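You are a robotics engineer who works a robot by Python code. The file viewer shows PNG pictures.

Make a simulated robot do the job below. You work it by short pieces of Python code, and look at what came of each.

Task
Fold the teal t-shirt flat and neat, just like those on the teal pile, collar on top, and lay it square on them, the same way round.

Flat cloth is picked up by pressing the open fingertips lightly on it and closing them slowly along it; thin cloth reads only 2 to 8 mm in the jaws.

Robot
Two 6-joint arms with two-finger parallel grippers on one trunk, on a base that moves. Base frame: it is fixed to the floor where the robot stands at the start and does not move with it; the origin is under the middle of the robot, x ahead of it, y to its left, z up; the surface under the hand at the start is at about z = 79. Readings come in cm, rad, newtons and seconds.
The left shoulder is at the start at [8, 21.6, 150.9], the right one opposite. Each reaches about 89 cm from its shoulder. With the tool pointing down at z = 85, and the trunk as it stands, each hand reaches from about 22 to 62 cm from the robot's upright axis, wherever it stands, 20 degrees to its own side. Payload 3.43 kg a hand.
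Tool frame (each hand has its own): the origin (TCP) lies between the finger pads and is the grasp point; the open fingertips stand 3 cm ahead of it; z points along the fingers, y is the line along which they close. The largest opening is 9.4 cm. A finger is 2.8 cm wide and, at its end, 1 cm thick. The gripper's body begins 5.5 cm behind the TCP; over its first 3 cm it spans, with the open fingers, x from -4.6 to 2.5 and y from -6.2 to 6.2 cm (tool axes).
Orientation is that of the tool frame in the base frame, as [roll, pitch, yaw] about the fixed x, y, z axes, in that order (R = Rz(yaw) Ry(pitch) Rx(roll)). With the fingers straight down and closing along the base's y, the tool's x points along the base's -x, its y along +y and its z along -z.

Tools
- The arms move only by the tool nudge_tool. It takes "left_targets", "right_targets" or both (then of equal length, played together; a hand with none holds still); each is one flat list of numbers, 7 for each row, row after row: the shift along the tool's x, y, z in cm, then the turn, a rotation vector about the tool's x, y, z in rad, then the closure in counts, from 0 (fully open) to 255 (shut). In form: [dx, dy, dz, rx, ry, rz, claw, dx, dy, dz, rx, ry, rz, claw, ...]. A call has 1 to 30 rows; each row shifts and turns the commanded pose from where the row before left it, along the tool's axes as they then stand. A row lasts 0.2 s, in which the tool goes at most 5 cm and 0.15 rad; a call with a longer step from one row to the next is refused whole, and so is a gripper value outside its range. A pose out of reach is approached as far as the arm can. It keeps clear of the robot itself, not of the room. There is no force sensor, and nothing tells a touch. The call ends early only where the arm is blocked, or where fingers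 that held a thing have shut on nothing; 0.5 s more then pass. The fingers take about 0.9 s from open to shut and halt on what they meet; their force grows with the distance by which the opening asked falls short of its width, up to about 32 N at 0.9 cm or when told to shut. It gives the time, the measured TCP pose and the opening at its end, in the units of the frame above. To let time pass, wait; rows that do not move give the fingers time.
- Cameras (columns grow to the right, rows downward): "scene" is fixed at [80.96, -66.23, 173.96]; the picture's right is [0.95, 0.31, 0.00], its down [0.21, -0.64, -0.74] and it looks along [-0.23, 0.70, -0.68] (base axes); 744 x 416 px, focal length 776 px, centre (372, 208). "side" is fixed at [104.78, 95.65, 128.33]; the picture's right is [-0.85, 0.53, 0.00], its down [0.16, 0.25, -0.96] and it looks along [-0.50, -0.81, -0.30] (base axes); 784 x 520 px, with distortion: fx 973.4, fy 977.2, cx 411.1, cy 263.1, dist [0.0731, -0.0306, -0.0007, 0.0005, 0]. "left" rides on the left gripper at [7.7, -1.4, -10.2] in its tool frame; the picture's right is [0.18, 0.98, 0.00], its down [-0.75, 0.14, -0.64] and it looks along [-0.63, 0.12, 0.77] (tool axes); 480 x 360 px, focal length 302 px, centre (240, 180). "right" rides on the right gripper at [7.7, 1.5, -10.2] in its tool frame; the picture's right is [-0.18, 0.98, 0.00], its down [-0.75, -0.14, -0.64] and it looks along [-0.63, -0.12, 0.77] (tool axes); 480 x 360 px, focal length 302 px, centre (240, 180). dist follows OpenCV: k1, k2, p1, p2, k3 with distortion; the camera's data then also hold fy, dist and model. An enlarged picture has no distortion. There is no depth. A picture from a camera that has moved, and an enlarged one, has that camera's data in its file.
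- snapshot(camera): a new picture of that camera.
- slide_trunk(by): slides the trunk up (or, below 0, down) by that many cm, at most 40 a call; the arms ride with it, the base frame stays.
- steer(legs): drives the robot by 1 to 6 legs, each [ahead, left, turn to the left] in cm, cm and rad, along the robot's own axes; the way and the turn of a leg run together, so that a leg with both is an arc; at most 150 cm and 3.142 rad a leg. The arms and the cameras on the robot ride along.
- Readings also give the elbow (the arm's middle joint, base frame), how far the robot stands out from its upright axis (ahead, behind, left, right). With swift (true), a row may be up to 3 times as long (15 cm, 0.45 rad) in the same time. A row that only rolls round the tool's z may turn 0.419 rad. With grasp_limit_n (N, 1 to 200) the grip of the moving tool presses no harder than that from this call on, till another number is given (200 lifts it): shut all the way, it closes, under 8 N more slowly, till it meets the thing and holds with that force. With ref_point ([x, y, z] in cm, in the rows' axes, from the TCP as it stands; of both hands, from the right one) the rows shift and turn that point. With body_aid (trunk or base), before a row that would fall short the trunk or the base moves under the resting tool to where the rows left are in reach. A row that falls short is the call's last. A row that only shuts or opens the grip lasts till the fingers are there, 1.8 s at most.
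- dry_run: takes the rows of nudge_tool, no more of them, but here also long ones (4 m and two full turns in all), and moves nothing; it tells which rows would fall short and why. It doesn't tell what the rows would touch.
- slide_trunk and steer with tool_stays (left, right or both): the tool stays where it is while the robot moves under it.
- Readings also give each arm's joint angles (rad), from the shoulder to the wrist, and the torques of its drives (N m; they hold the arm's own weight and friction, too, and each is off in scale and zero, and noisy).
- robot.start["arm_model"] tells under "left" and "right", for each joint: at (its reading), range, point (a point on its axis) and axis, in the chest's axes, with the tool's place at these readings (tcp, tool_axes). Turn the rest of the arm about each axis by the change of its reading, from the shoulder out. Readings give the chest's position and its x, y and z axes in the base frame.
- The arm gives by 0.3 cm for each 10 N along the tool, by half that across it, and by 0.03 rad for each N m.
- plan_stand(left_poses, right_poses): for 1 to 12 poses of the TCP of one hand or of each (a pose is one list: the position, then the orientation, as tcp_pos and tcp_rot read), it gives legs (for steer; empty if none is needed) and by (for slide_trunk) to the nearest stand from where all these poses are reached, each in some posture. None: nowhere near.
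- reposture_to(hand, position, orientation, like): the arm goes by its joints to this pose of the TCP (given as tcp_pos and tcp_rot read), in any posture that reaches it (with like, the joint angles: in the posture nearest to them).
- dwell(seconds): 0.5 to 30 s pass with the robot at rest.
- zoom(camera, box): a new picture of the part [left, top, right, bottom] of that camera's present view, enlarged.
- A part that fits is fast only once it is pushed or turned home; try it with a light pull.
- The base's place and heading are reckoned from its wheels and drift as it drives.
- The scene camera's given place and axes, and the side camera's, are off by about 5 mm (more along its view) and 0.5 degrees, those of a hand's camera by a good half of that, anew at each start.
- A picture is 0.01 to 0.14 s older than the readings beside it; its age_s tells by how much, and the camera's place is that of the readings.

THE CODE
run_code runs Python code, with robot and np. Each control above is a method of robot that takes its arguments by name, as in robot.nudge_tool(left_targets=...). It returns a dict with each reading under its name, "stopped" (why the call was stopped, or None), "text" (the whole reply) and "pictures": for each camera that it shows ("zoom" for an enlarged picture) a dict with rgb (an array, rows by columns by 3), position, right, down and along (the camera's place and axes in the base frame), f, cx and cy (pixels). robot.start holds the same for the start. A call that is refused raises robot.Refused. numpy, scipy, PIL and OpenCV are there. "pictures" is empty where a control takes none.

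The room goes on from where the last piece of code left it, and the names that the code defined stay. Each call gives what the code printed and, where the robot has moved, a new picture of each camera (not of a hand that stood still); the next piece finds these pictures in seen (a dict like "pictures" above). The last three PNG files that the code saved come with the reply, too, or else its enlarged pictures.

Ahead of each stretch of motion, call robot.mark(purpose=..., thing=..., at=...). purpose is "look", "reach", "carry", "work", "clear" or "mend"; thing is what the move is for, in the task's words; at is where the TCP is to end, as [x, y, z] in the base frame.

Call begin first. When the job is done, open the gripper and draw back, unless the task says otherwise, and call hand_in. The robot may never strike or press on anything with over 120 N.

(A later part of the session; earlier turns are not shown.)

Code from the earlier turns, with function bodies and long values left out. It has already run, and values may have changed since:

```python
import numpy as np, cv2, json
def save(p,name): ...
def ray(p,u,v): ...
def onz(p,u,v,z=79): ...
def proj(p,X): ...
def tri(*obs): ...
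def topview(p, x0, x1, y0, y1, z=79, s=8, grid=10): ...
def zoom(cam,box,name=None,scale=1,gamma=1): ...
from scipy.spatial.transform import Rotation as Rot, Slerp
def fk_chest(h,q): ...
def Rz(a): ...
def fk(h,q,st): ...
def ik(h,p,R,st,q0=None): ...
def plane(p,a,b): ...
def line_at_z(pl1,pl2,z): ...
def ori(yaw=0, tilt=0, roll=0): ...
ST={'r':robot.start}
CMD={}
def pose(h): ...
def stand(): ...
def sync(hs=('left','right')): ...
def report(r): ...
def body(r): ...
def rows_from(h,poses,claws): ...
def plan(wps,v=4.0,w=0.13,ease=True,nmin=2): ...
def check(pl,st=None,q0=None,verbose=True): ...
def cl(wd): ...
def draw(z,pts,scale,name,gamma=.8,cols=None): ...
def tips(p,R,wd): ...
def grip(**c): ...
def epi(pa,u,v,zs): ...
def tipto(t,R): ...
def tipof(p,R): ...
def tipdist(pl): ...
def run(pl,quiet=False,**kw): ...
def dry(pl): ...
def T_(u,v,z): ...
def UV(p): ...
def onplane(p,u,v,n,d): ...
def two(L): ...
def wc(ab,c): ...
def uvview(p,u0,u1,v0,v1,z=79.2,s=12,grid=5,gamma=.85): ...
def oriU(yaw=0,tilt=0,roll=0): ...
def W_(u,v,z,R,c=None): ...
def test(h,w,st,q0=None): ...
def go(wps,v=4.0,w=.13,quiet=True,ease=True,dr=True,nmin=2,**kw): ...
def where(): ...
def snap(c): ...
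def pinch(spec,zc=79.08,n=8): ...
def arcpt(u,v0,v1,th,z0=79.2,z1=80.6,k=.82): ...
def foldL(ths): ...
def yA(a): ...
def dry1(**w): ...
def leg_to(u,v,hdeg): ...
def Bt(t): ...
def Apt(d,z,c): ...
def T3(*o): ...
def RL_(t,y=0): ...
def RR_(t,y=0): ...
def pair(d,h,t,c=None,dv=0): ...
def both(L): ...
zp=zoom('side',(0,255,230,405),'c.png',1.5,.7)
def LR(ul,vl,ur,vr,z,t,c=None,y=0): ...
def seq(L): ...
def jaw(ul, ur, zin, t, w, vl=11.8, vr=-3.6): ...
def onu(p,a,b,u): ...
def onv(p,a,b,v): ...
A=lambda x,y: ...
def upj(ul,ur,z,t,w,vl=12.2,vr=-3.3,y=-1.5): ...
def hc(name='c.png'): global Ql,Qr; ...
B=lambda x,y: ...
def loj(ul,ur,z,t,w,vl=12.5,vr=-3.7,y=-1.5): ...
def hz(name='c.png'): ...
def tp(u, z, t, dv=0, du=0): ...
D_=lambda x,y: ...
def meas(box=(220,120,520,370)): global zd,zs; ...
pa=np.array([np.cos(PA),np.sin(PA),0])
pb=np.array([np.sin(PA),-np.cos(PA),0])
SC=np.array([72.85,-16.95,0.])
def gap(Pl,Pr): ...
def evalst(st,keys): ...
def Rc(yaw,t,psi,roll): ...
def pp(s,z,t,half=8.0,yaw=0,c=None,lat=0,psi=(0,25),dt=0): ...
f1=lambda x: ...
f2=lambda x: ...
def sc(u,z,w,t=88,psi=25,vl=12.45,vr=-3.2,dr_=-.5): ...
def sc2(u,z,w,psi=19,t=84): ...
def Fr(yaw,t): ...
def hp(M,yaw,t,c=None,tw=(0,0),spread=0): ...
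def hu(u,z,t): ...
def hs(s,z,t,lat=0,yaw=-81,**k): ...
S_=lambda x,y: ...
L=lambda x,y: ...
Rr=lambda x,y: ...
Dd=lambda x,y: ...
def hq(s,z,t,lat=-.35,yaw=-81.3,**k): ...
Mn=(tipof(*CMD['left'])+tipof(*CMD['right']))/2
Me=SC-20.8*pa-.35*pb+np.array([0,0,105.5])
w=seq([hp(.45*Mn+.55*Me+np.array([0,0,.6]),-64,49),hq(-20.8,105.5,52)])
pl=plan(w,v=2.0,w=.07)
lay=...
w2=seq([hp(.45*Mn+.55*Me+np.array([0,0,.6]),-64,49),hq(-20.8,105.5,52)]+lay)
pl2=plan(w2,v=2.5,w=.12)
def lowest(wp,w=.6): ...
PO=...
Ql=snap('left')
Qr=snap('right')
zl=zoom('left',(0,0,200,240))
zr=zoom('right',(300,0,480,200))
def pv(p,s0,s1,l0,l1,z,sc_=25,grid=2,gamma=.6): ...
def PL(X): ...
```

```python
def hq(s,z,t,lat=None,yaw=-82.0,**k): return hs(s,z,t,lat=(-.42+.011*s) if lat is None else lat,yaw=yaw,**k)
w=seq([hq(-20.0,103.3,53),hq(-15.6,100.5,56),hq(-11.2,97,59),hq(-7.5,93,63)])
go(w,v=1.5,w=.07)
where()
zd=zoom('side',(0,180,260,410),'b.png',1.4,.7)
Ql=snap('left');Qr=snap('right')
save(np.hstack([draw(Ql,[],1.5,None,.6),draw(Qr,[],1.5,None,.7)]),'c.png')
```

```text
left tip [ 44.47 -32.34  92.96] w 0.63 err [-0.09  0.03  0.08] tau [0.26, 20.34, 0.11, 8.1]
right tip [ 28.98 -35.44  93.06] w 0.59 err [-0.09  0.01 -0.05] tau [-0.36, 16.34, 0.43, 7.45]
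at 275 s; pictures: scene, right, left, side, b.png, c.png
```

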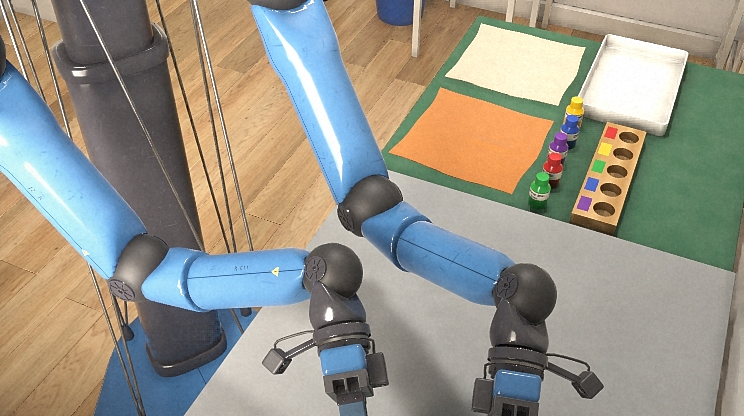

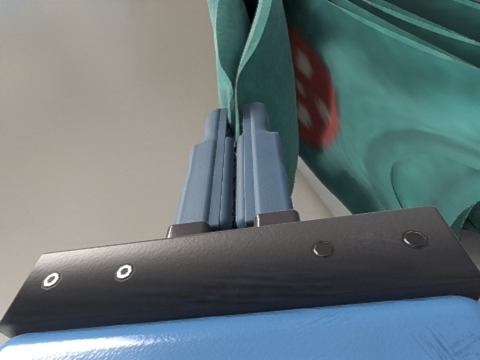

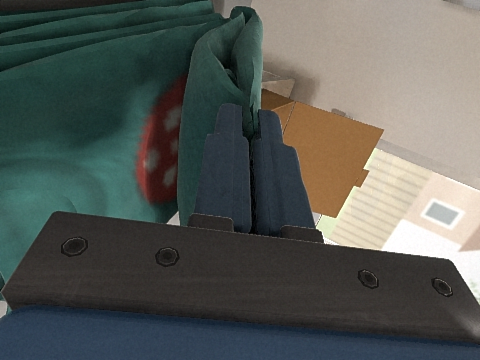

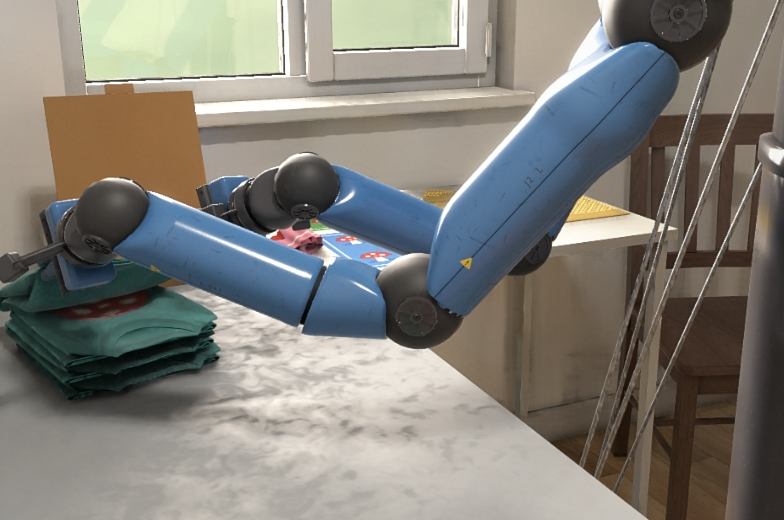

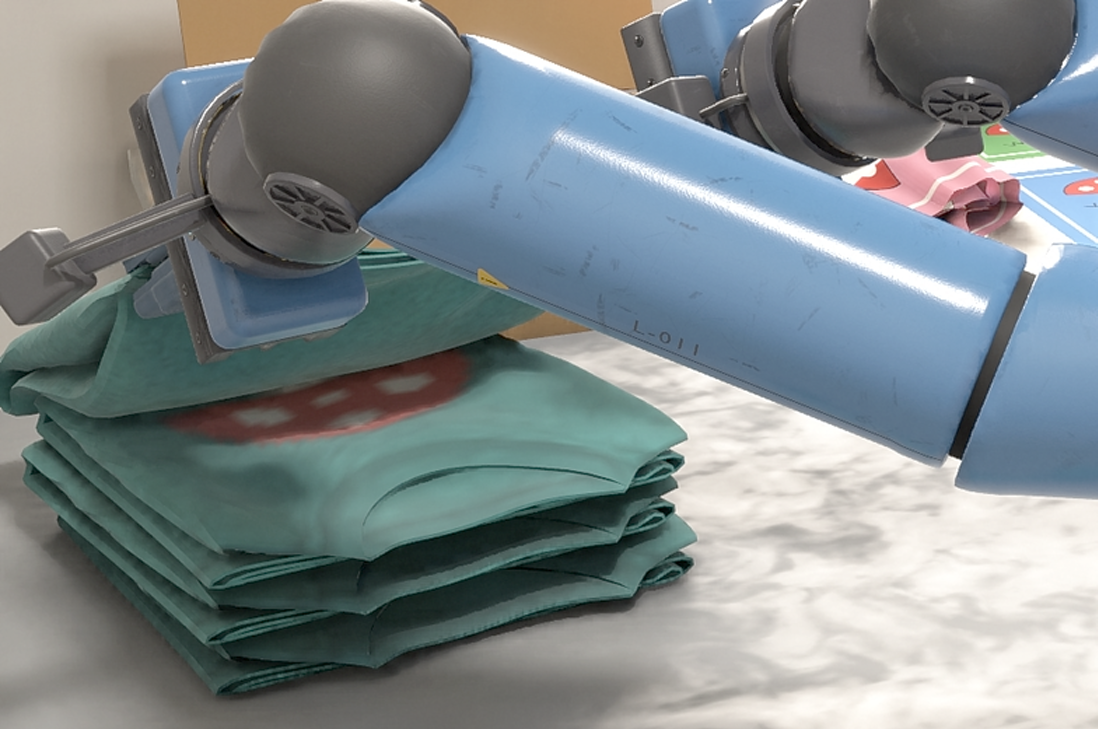

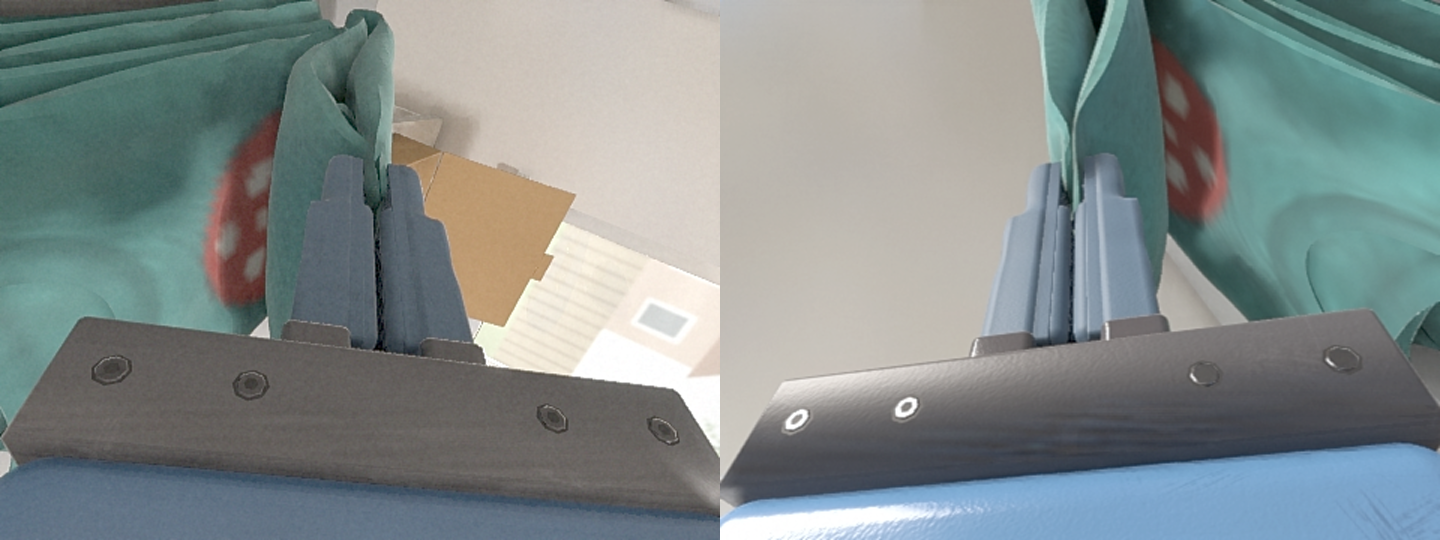

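```python
w=seq([hq(-4.7,89,67),hq(-3.0,86.3,71)])
go(w,v=1.2,w=.07)
where()
zd=zoom('side',(0,220,260,420),'b.png',1.4,.7)
Ql=snap('left');Qr=snap('right')
zl=zoom('left',(60,0,360,225),'a.png',2.4,.55);zr=zoom('right',(140,0,440,225),'c.png',2.4,.6)
```

```text
left tip [ 43.41 -27.95  86.35] w 0.63 err [-0.05  0.07  0.12] tau [0.43, 15.52, 0.13, 7.41]
right tip [ 27.9  -31.07  86.41] w 0.59 err [-0.07  0.01  0.03] tau [-0.15, 14.77, 0.28, 7.45]
at 278 s; pictures: scene, right, left, side, b.png, a.png, c.png
```

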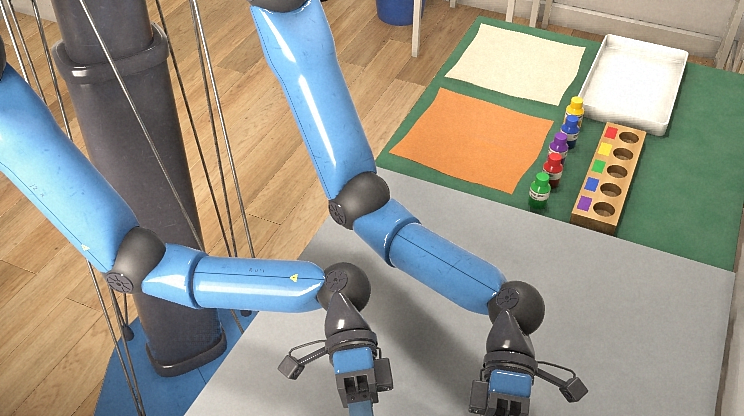

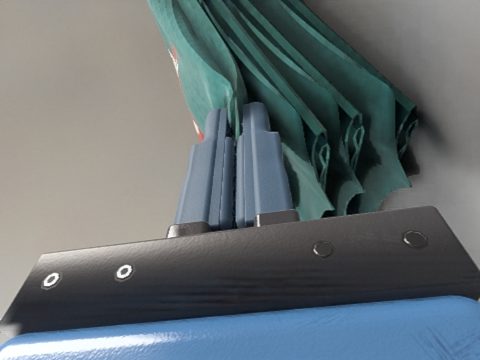

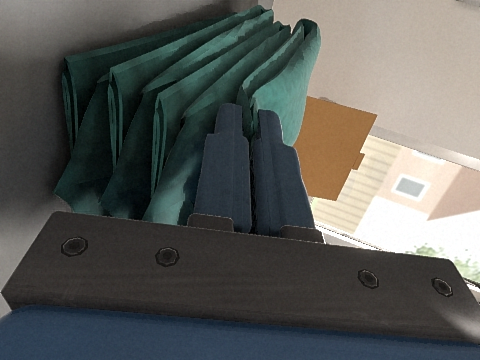

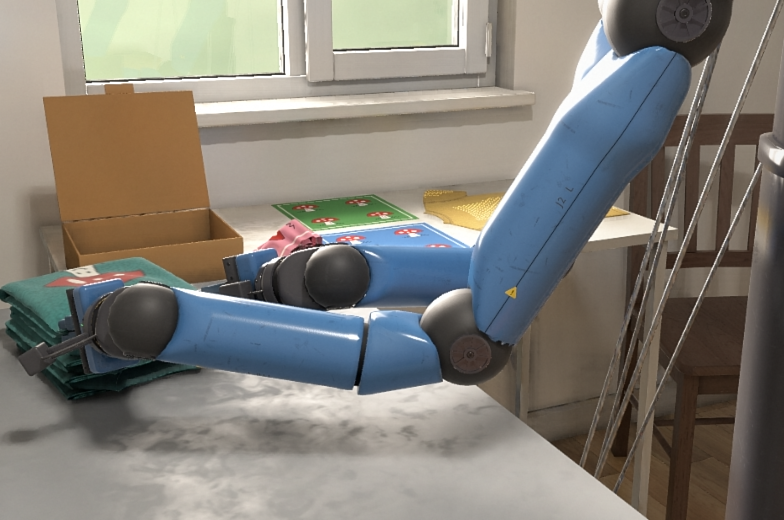

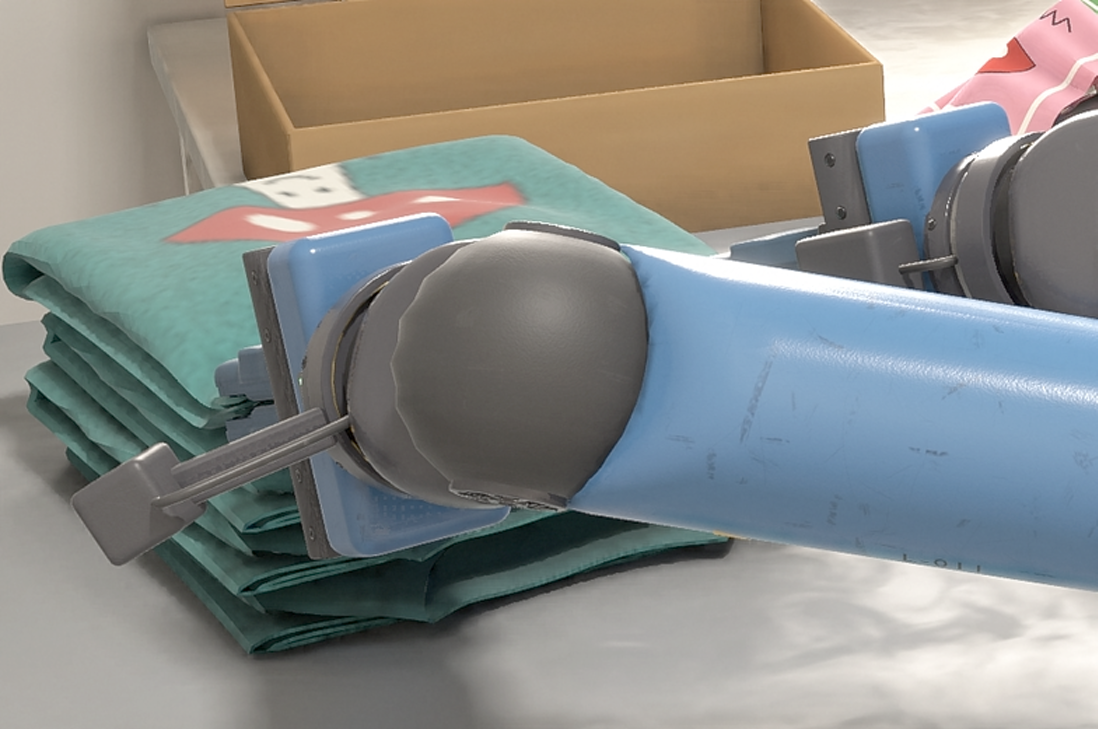

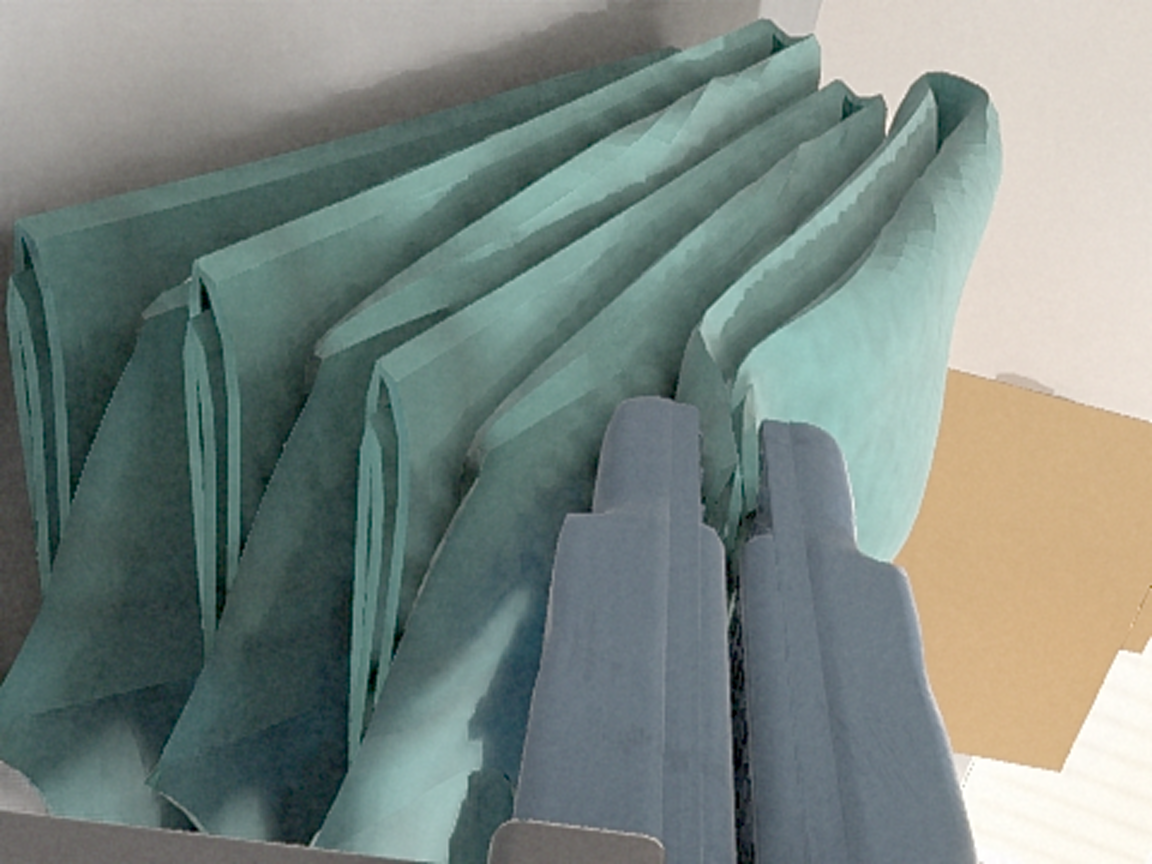

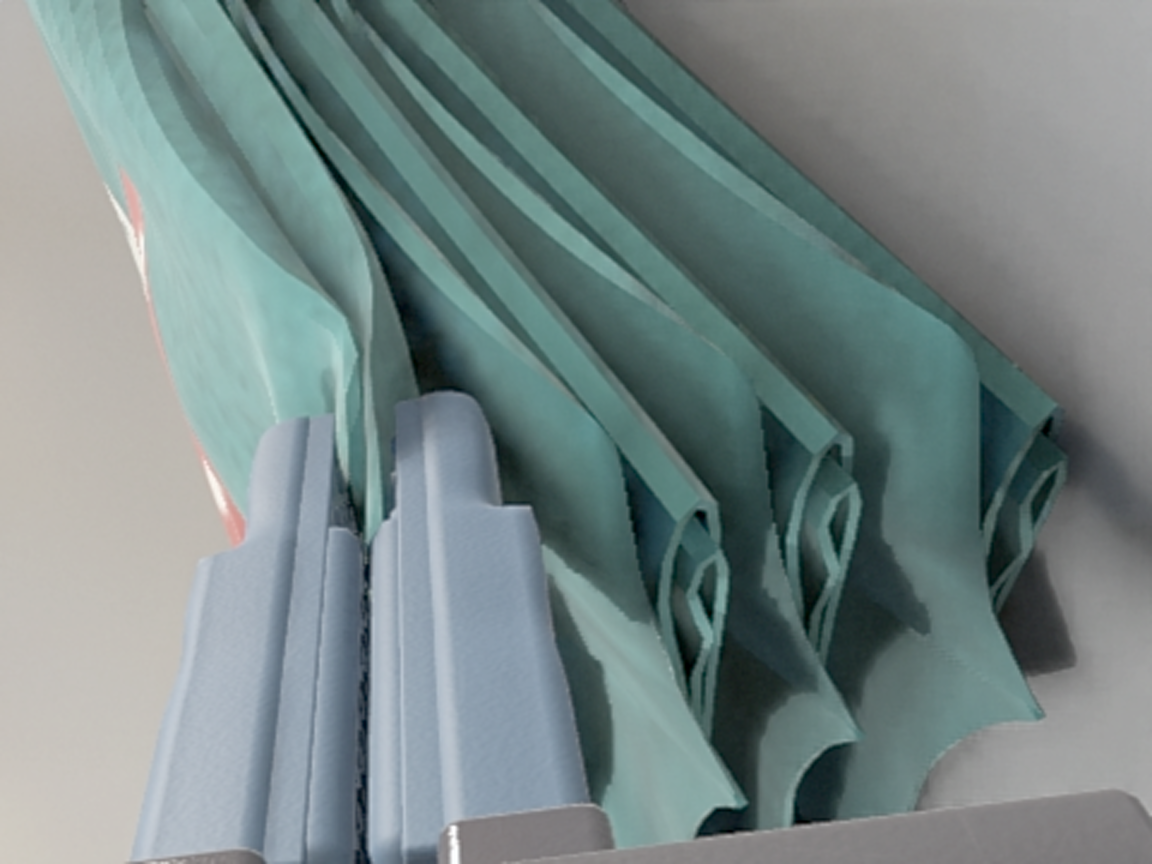

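```python
Dd=lambda x,y:(zd,x/1.4,y/1.4)
def TP(*o): X,e=tri(*o);return PL(X),e
def onlat(p,a,b,l):
    o,d=ray(p,a,b);t=(l-(o-SC)@pb)/(d@pb);return PL(o+t*d)
print('mine fold corner',TP(L(955,78),Dd(5,268)),TP(L(925,75),Dd(12,292)))
print('top pile fold corner',TP(L(882,100),Dd(42,320)),TP(L(838,82),Dd(44,352)))
print('2nd pile fold corner',TP(L(815,38),Dd(27,375)),TP(L(765,20),Dd(28,408)))
print('hem corners',TP(L(380,362),Dd(240,525)),TP(L(195,262),Dd(238,590)),TP(L(18,222),Dd(250,652)))
print('shoulder +x',onlat(*L(478,450),9.3),'hem',onlat(*L(380,362),9.4))
print('shoulder -x',onlat(*Rr(620,455),-10.1),'hem',onlat(*Rr(712,500),-10.2),'neck',onlat(*Rr(745,805),-5.85))
print('tips',PL(tipof(*pose('left'))),PL(tipof(*pose('right'))))
print('cap corners side cam',PL(onz(*Dd(160,240),86.8)),PL(onz(*Dd(520,190),86.8)))
print('my -x fold corner',PL(onz(*Dd(515,137),86.6)))
```

```text
mine fold corner (array([-23.29,   9.35,  85.96]), [0.45, 0.45]) (array([-22.47,   9.43,  85.29]), [0.48, 0.48])
top pile fold corner (array([-20.11,   9.21,  84.79]), [0.5, 0.5]) (array([-19.92,   9.35,  83.68]), [0.51, 0.51])
2nd pile fold corner (array([-20.92,   9.81,  82.66]), [0.48, 0.48]) (array([-22.03,   9.62,  81.06]), [0.49, 0.49])
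hem corners (array([ 1.53, 11.08, 84.35]), [0.35, 0.35]) (array([-0.54, 10.44, 81.17]), [0.41, 0.41]) (array([-0.86, 10.09, 78.73]), [0.45, 0.45])
shoulder +x [-0.17  9.3  84.78] hem [-0.98  9.4  83.21]
shoulder -x [ -0.25 -10.1   84.08] hem [  0.89 -10.2   83.62] neck [ 2.34 -5.85 83.73]
tips [-3.4   7.38 86.35] [-2.51 -8.42 86.41]
cap corners side cam [-19.78   5.29  86.8 ] [-16.76  -7.44  86.8 ]
my -x fold corner [-24.01 -10.75  86.6 ]
at 278 s; pictures: none, as the robot has not moved
```

```python
def ons(p,a,b,s):
    o,d=ray(p,a,b);t=(s-(o-SC)@pa)/(d@pa);return PL(o+t*d)
P_=lambda x,y:(zp,x/1.5,y/1.5)
for s in(-22,-23):
    print('s',s)
    print(' left cam: mine',ons(*L(925,75),s),ons(*L(985,92),s),'pile',ons(*L(838,82),s),ons(*L(882,100),s),'2nd',ons(*L(765,20),s))
    print(' side cam +x: mine',ons(*Dd(4,270),s),'pile',ons(*Dd(42,320),s),ons(*P_(46,272),s))
    print(' side cam -x: mine',ons(*Dd(517,138),s+.7),'pile',ons(*P_(735,122),s+.7))
print('print: mine',ons(*Dd(160,240),-15.3),ons(*Dd(520,192),-15.3),'pile',ons(*P_(250,300),-15.7),ons(*P_(740,182),-15.7))
print('stem: mine',ons(*Dd(283,206),-16.3),ons(*Dd(363,198),-16.3),'pile',ons(*P_(415,262),-16.5),ons(*P_(555,228),-16.5))
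zq=zoom('side',(0,260,90,350),'a.png',1.4,.6)
```

```text
s -22
 left cam: mine [-22.     9.08  85.53] [-22.     9.09  87.03] pile [-22.     8.4   83.51] [-22.     8.29  84.68] 2nd [-22.     9.26  81.38]
 side cam +x: mine [-22.    10.21  86.17] pile [-22.     9.11  83.98] [-22.     9.18  84.1 ]
 side cam -x: mine [-21.3   -9.59  87.41] pile [-21.3   -9.69  84.33]
s -23
 left cam: mine [-23.     8.87  85.42] [-23.     8.88  86.96] pile [-23.     8.17  83.33] [-23.     8.06  84.54] 2nd [-23.     9.05  81.13]
 side cam +x: mine [-23.     9.91  85.84] pile [-23.     8.8   83.63] [-23.     8.86  83.75]
 side cam -x: mine [-22.3  -10.05  87.09] pile [-22.3  -10.15  83.99]
print: mine [-15.3    6.85  88.28] [-15.3   -6.76  87.21] pile [-15.7    6.27  84.38] [-15.7   -7.1   84.57]
stem: mine [-16.3    1.95  88.26] [-16.3   -1.07  87.93] pile [-16.5    1.65  84.11] [-16.5   -2.18  84.17]
at 278 s; pictures: a.png
```

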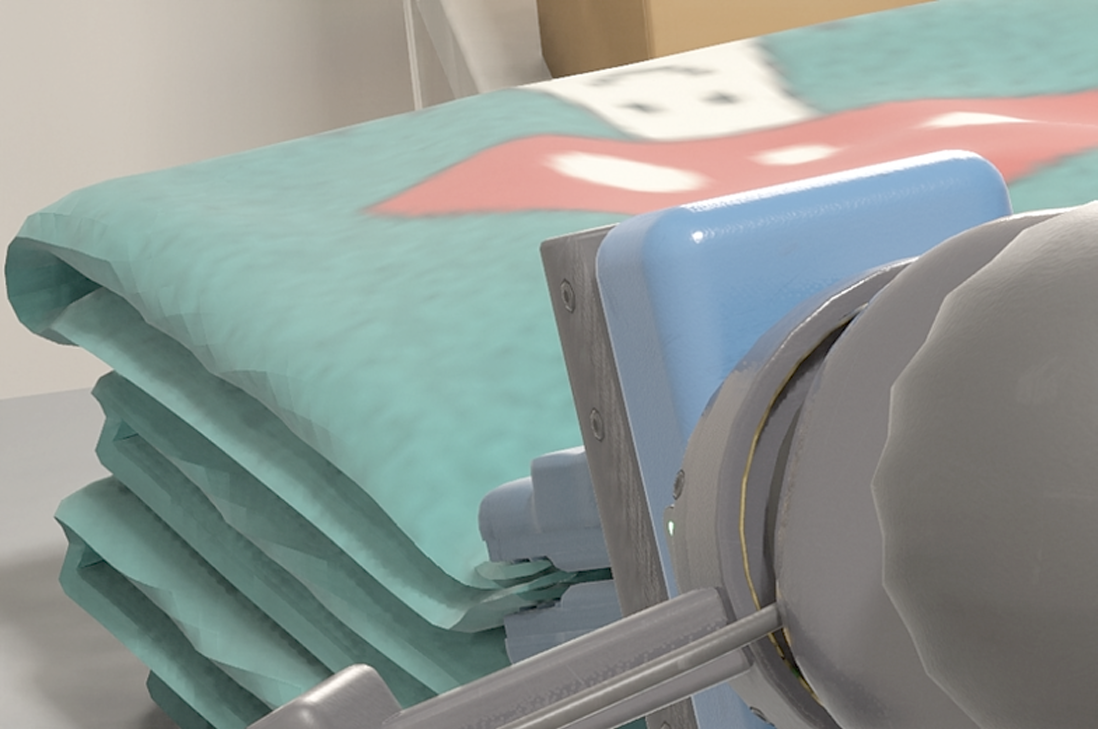

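```python
def hr(s,z,t,w,**k):
    a=hq(s,z,t,lat=-.6,yaw=-81.5,**k);out=[]
    for p,R,c in a:
        n=R[:,1]*np.sign(R[2,1]);out.append((p+n*max(w-.6,0)/2,R,cl(w) if w>.61 else 255))
    return tuple(out)
wA=seq([hr(-2.25,85.65,72,.6)])
wB=[hr(-2.25,85.65,72,2.8)]
wC=[hr(.5,85.75,70,3.2),hr(3.4,86.0,68,3.2,spread=.5),hr(5,92,62,3.2,spread=2.5)]
pl=plan(seq([hr(-2.25,85.65,72,.6)]+wB+wC),v=1.5);check(pl);dry(pl)
```

```text
left rows 11 worst 0.0 dq 0.05 min elbow z 90.6 qend [ 0.33  0.42  0.    1.64  0.88 -1.4  -2.44]
right rows 11 worst 0.0 dq 0.06 min elbow z 90.9 qend [-0.92  0.36  0.    1.73 -1.02 -1.56 -0.43]
arm gap 14.2
dry: every row is in reach
at 278 s; pictures: scene, side
```

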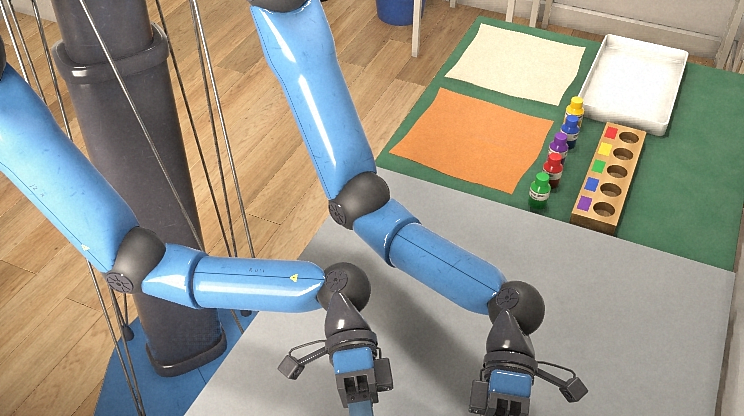

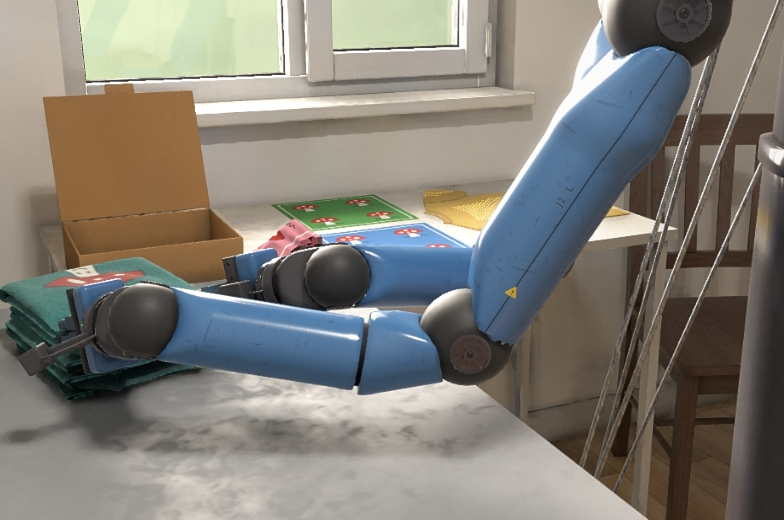

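```python
go(wA,v=.5,dr=False)
robot.mark(purpose='clear',thing='folded teal t-shirt',at=[float(x) for x in wC[-1][0][0]])
go(seq(wB),v=.4,ease=False,dr=False)
run(grip(left=cl(2.8),right=cl(2.8)),quiet=True)
go(seq(wC[:2]),v=1.0,dr=False)
where()
zd=zoom('side',(0,220,260,420),'b.png',1.4,.7)
zl=zoom('left',(60,0,420,270),'a.png',2.4,.55);zr=zoom('right',(60,0,420,270),'c.png',2.4,.6)
```

```text
left tip [ 42.18 -22.08  87.26] w 3.11 err [-0.13  0.06  0.13] tau [1.07, 14.01, 0.18, 6.99]
right tip [ 25.77 -25.59  87.37] w 3.18 err [-0.11  0.01  0.06] tau [0.51, 14.1, 0.55, 6.51]
at 282 s; pictures: scene, right, left, side, b.png, a.png, c.png
```

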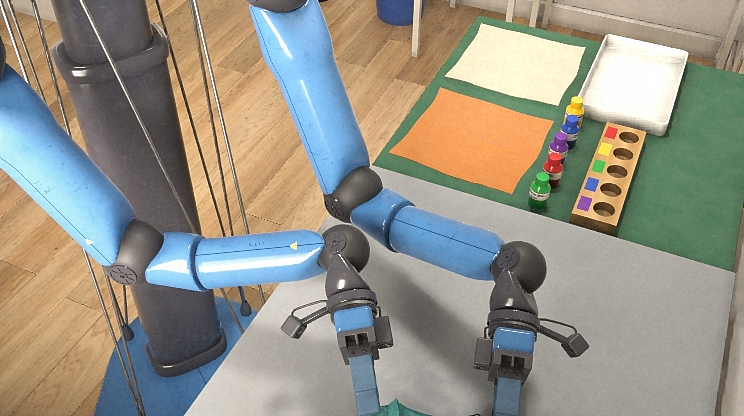

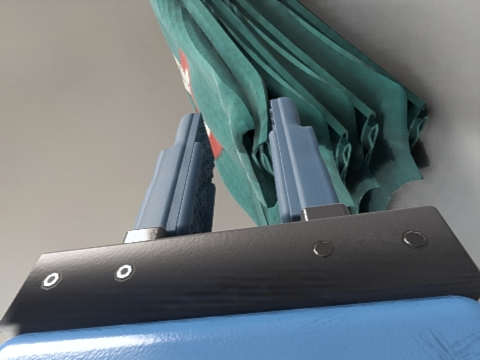

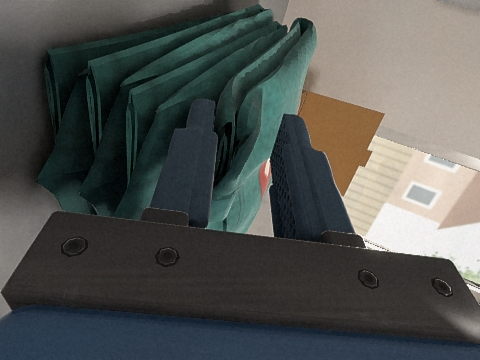

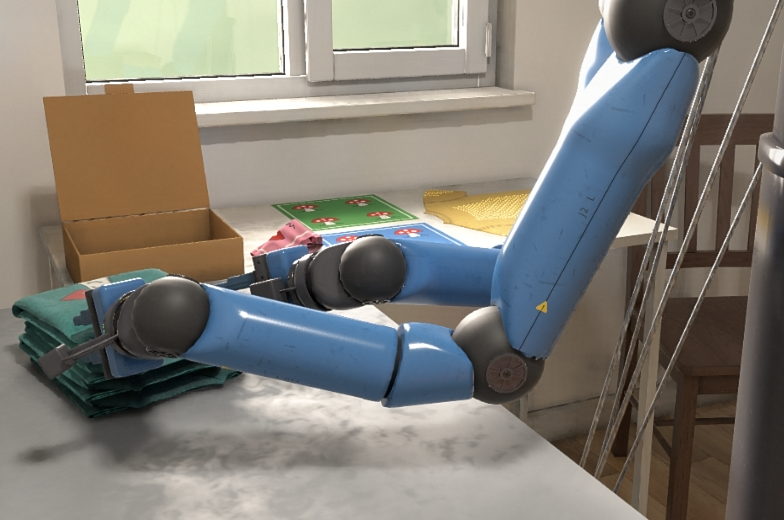

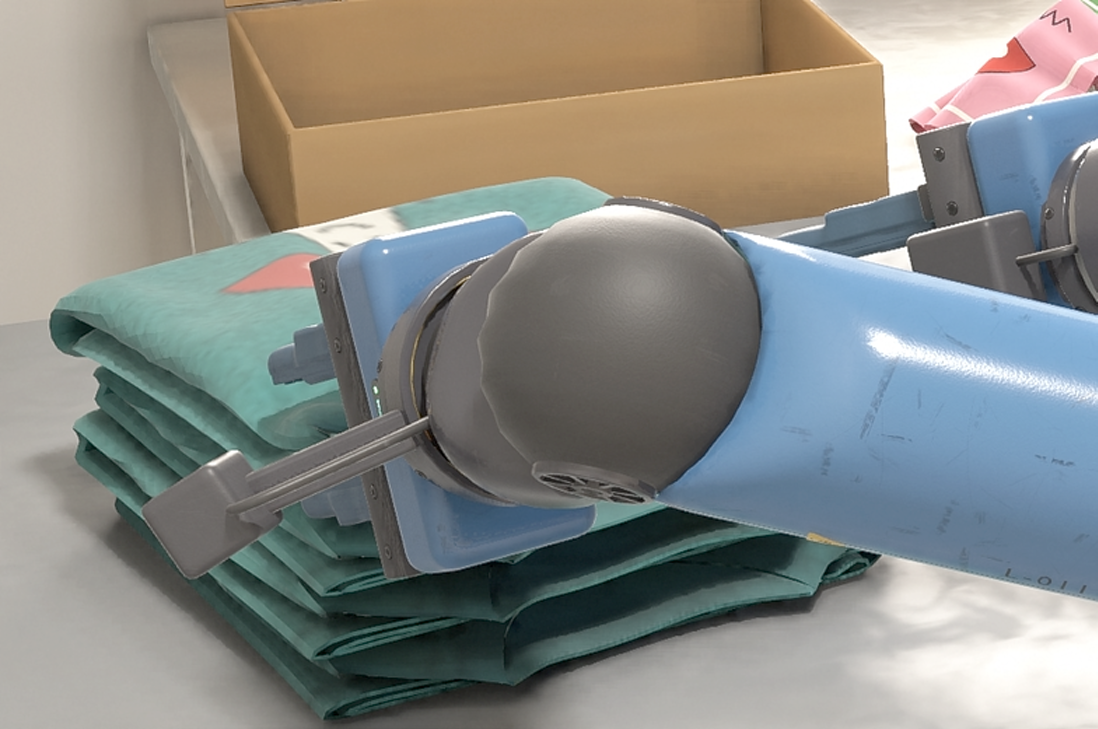

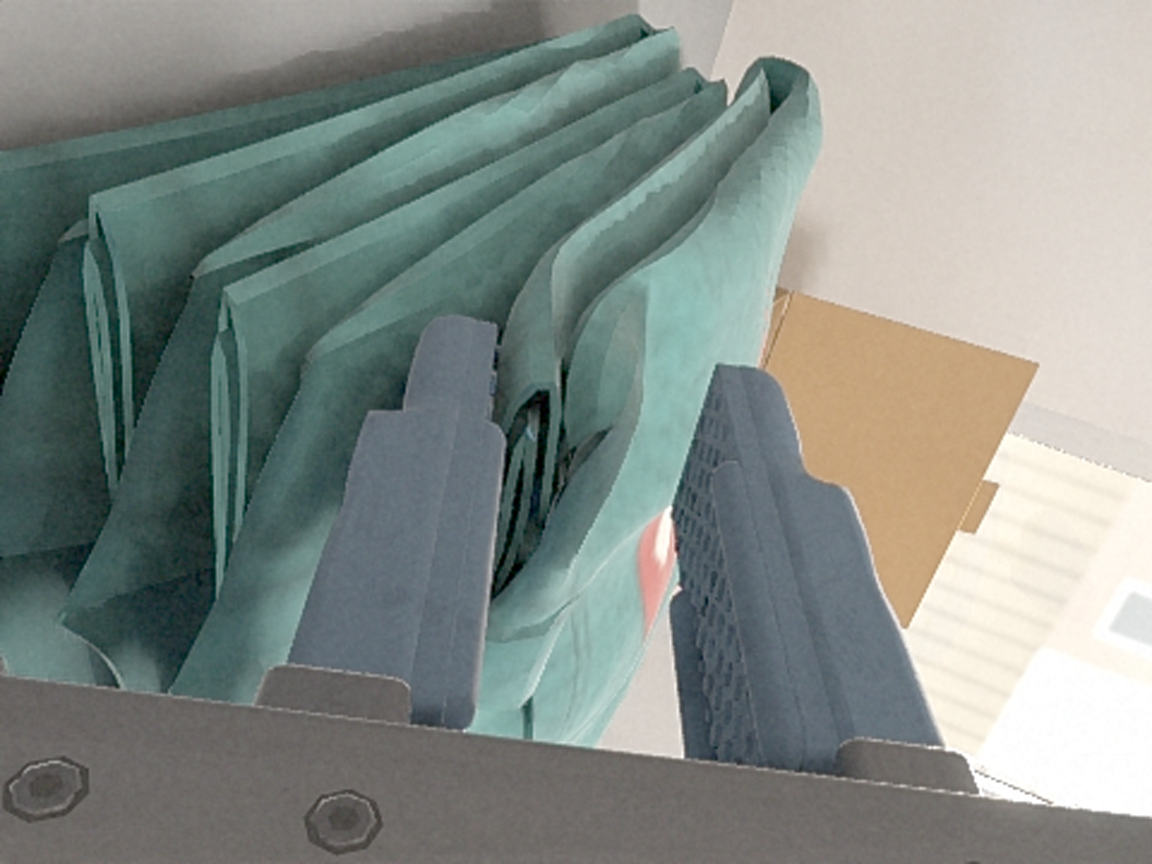

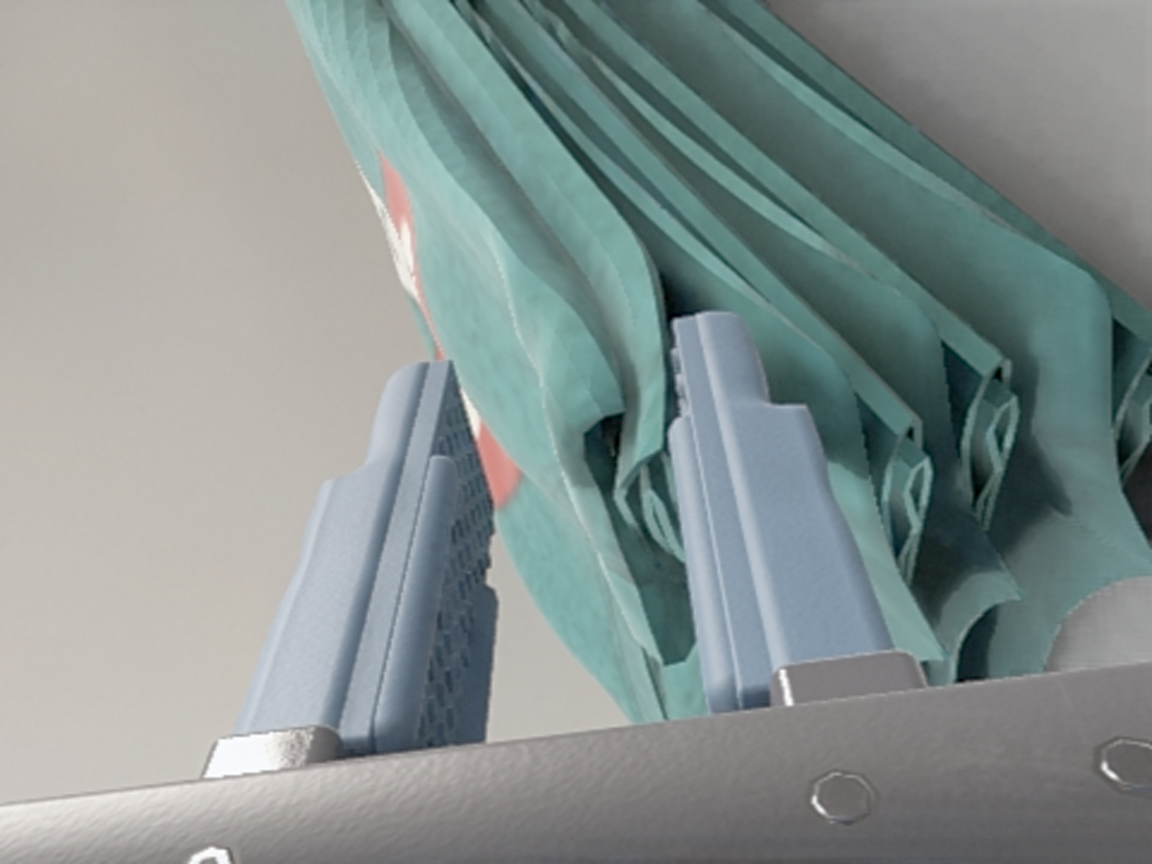

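```python
print('pile bottom corner: start',PL(onz(*P_(345,750),79.1)),'t278',PL(onz(*Dd(250,652),79.1)),'now',PL(onz(*Dd(328,718),79.1)))
print('-x bottom corner: start',PL(onz(*P_(1120,537),79.4)),'now',PL(onz(*Dd(880,555),79.4)))
for h in('left','right'):
    p,R=pose(h);print(h,'tau',ST['r'][h+'_joint torques'],'rot err',Rot.from_matrix(R@CMD[h][1].T).as_rotvec().round(4),'err',(p-CMD[h][0]).round(2))
    print('  finger ends',[np.array([PL(x) for x in f]).tolist() for f in tips(p,R,ST['r'][h+'_width'])])
zl=zoom('left',(120,60,280,220),'a.png',2.4,.5);zr=zoom('right',(220,60,380,220),'c.png',2.4,.5)
zq=zoom('scene',(330,360,560,416),'b.png',1.8,.7)
```

```text
pile bottom corner: start [ 0.41 10.98 79.1 ] t278 [ 0.22 10.92 79.1 ] now [ 6.46 11.   79.1 ]
-x bottom corner: start [ 1.58 -8.35 79.4 ] now [ 7.35 -8.22 79.4 ]
left tau [1.07, 14.01, 0.18, 6.99, 0.5, 0.28, -0.08] rot err [-0. -0.  0.] err [-0.13  0.06  0.13]
  finger ends [[[3.2, 6.29, 85.82], [3.13, 9.08, 85.81], [3.51, 9.09, 84.88], [3.57, 6.29, 84.89]], [[2.04, 6.27, 88.71], [1.98, 9.07, 88.7], [1.61, 9.06, 89.62], [1.67, 6.27, 89.63]]]
right tau [0.51, 14.1, 0.55, 6.51, -0.74, 0.1, -0.08] rot err [-0. -0.  0.] err [-0.11  0.01  0.06]
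  finger ends [[[3.14, -7.77, 89.02], [2.35, -10.44, 88.68], [1.98, -10.44, 89.61], [2.76, -7.78, 89.94]], [[4.32, -7.75, 86.06], [3.53, -10.41, 85.73], [3.91, -10.41, 84.8], [4.69, -7.74, 85.14]]]
at 282 s; pictures: a.png, c.png, b.png
```

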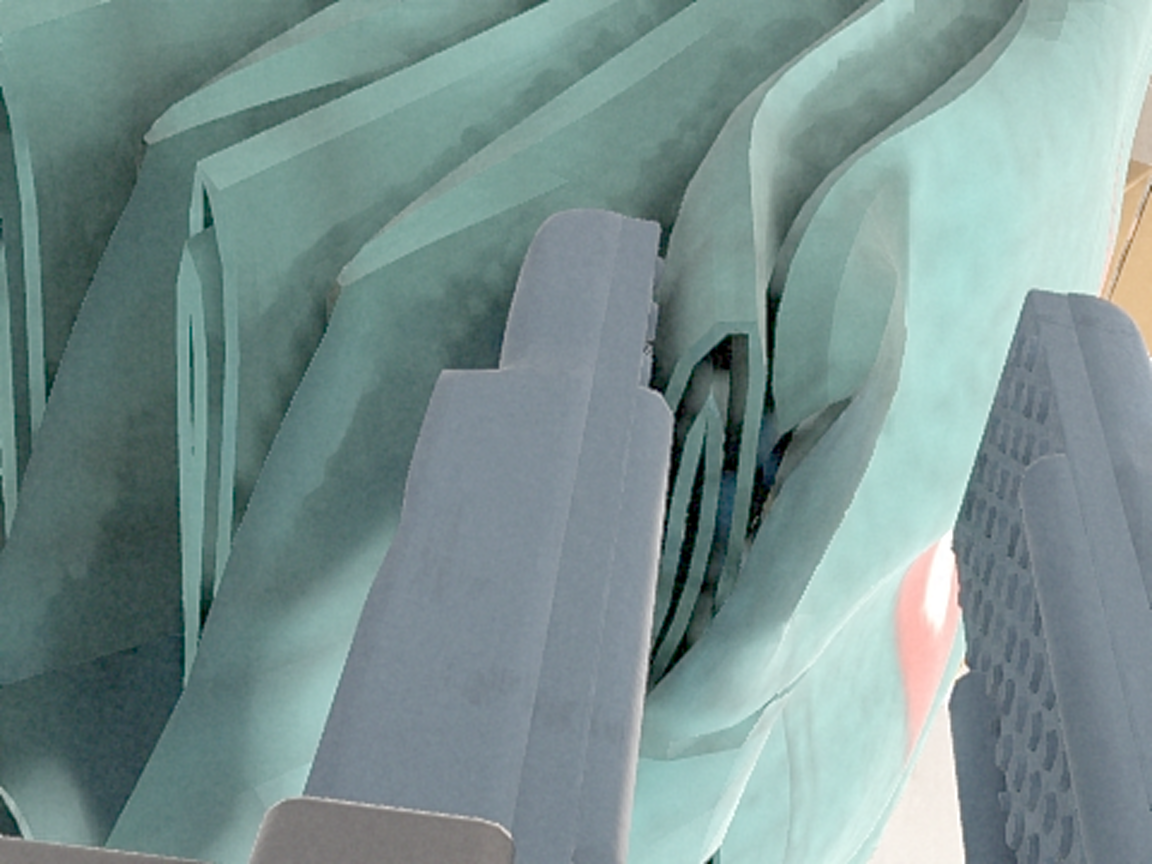

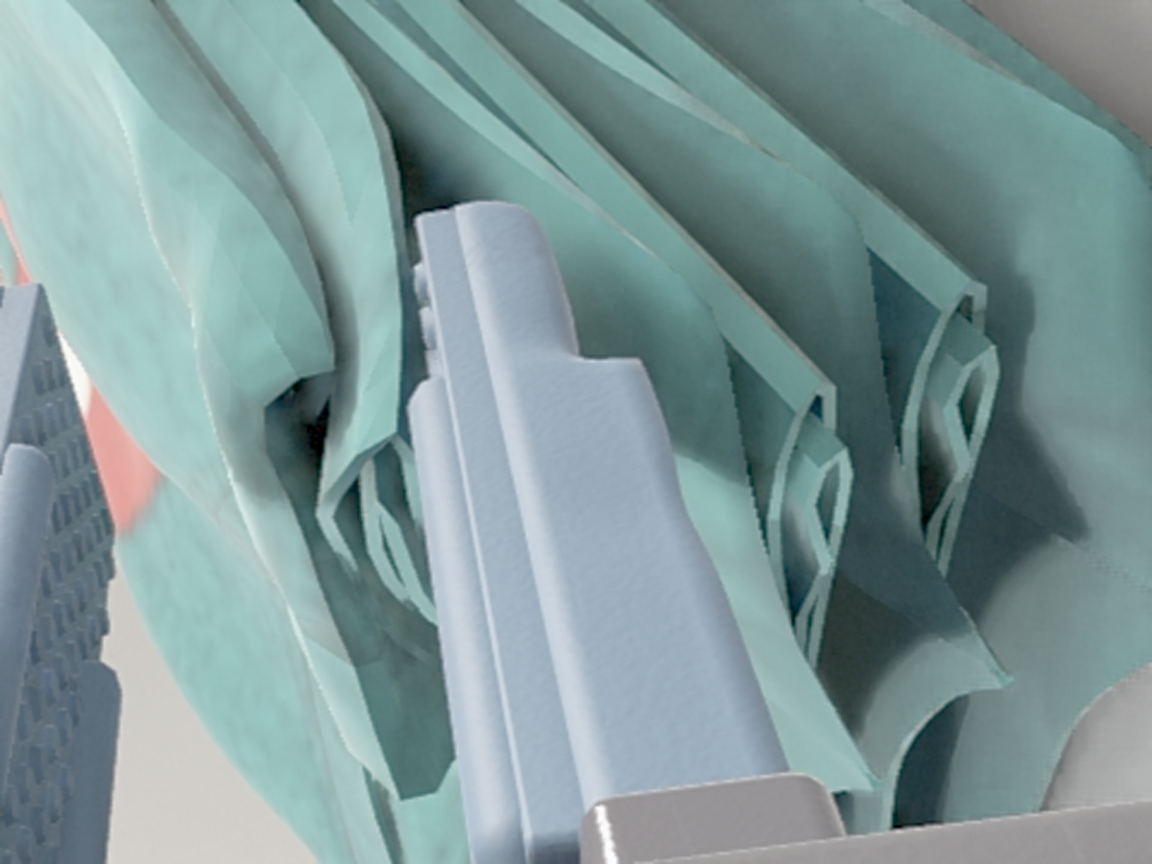

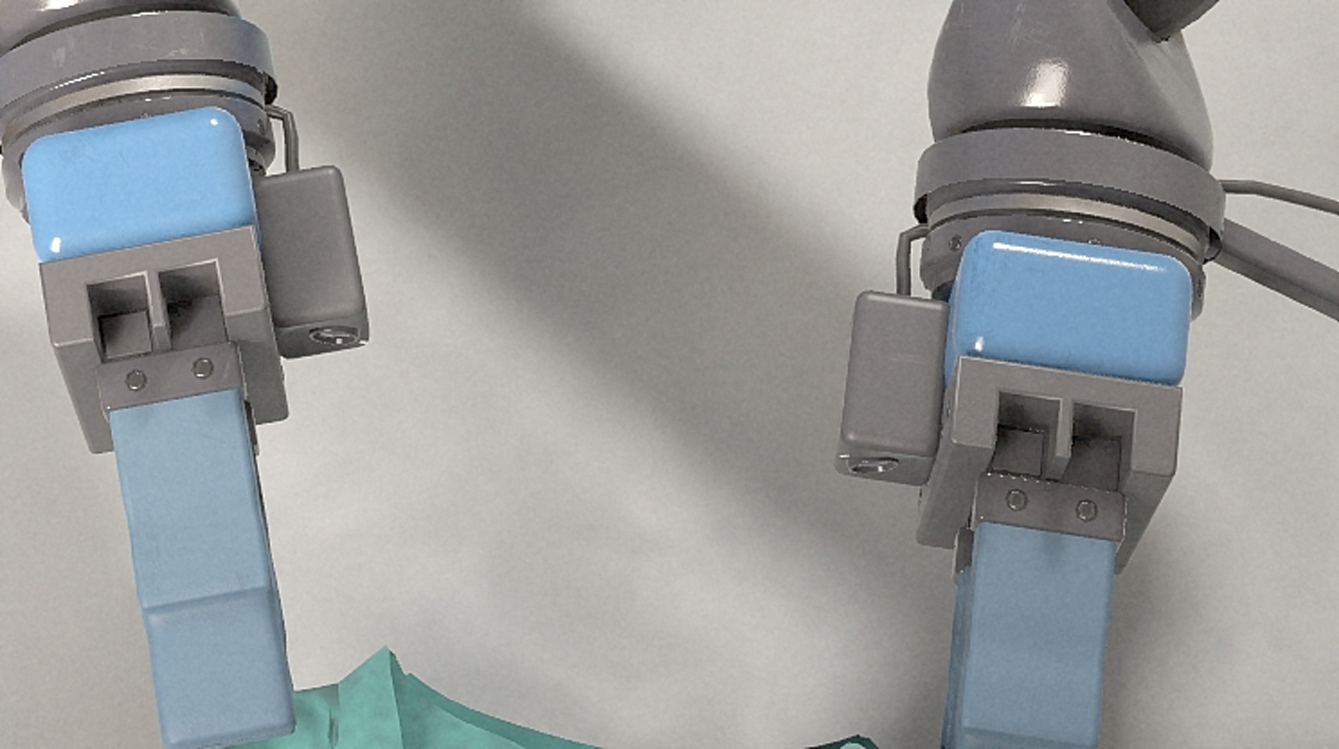

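```python
robot.mark(purpose='mend',thing='teal pile',at=[float(x) for x in CMD['left'][0]-6*pa])
def shift(d,dz=0,c=None,dl=0):
    return {h:[(CMD[h][0]+np.array(d_)*pa+np.array([0,0,z_])+dl*pb,CMD[h][1],c) for d_,z_ in zip(np.atleast_1d(d),np.broadcast_to(dz,np.atleast_1d(d).shape))] for h in('left','right')}
go(shift([-.1,-2.0],[-.15,-.15]),v=[.2,.8],dr=False)
where();print([ST['r'][h+'_joint torques'] for h in('left','right')])
zd=zoom('side',(0,220,260,420),'b.png',1.4,.7)
zl=zoom('left',(60,0,420,270),'a.png',2.4,.55)
```

```text
left tip [ 42.71 -23.94  87.16] w 3.11 err [-0.11  0.14  0.18] tau [-0.8, 15.0, 0.15, 6.67]
right tip [ 26.23 -27.42  87.26] w 3.18 err [-0.14  0.11  0.1 ] tau [0.72, 13.29, 0.66, 5.77]
[[-0.8, 15.0, 0.15, 6.67, 0.56, 0.28, -0.04], [0.72, 13.29, 0.66, 5.77, -0.57, 0.25, 0.01]]
at 284 s; pictures: scene, right, left, side, b.png, a.png
```

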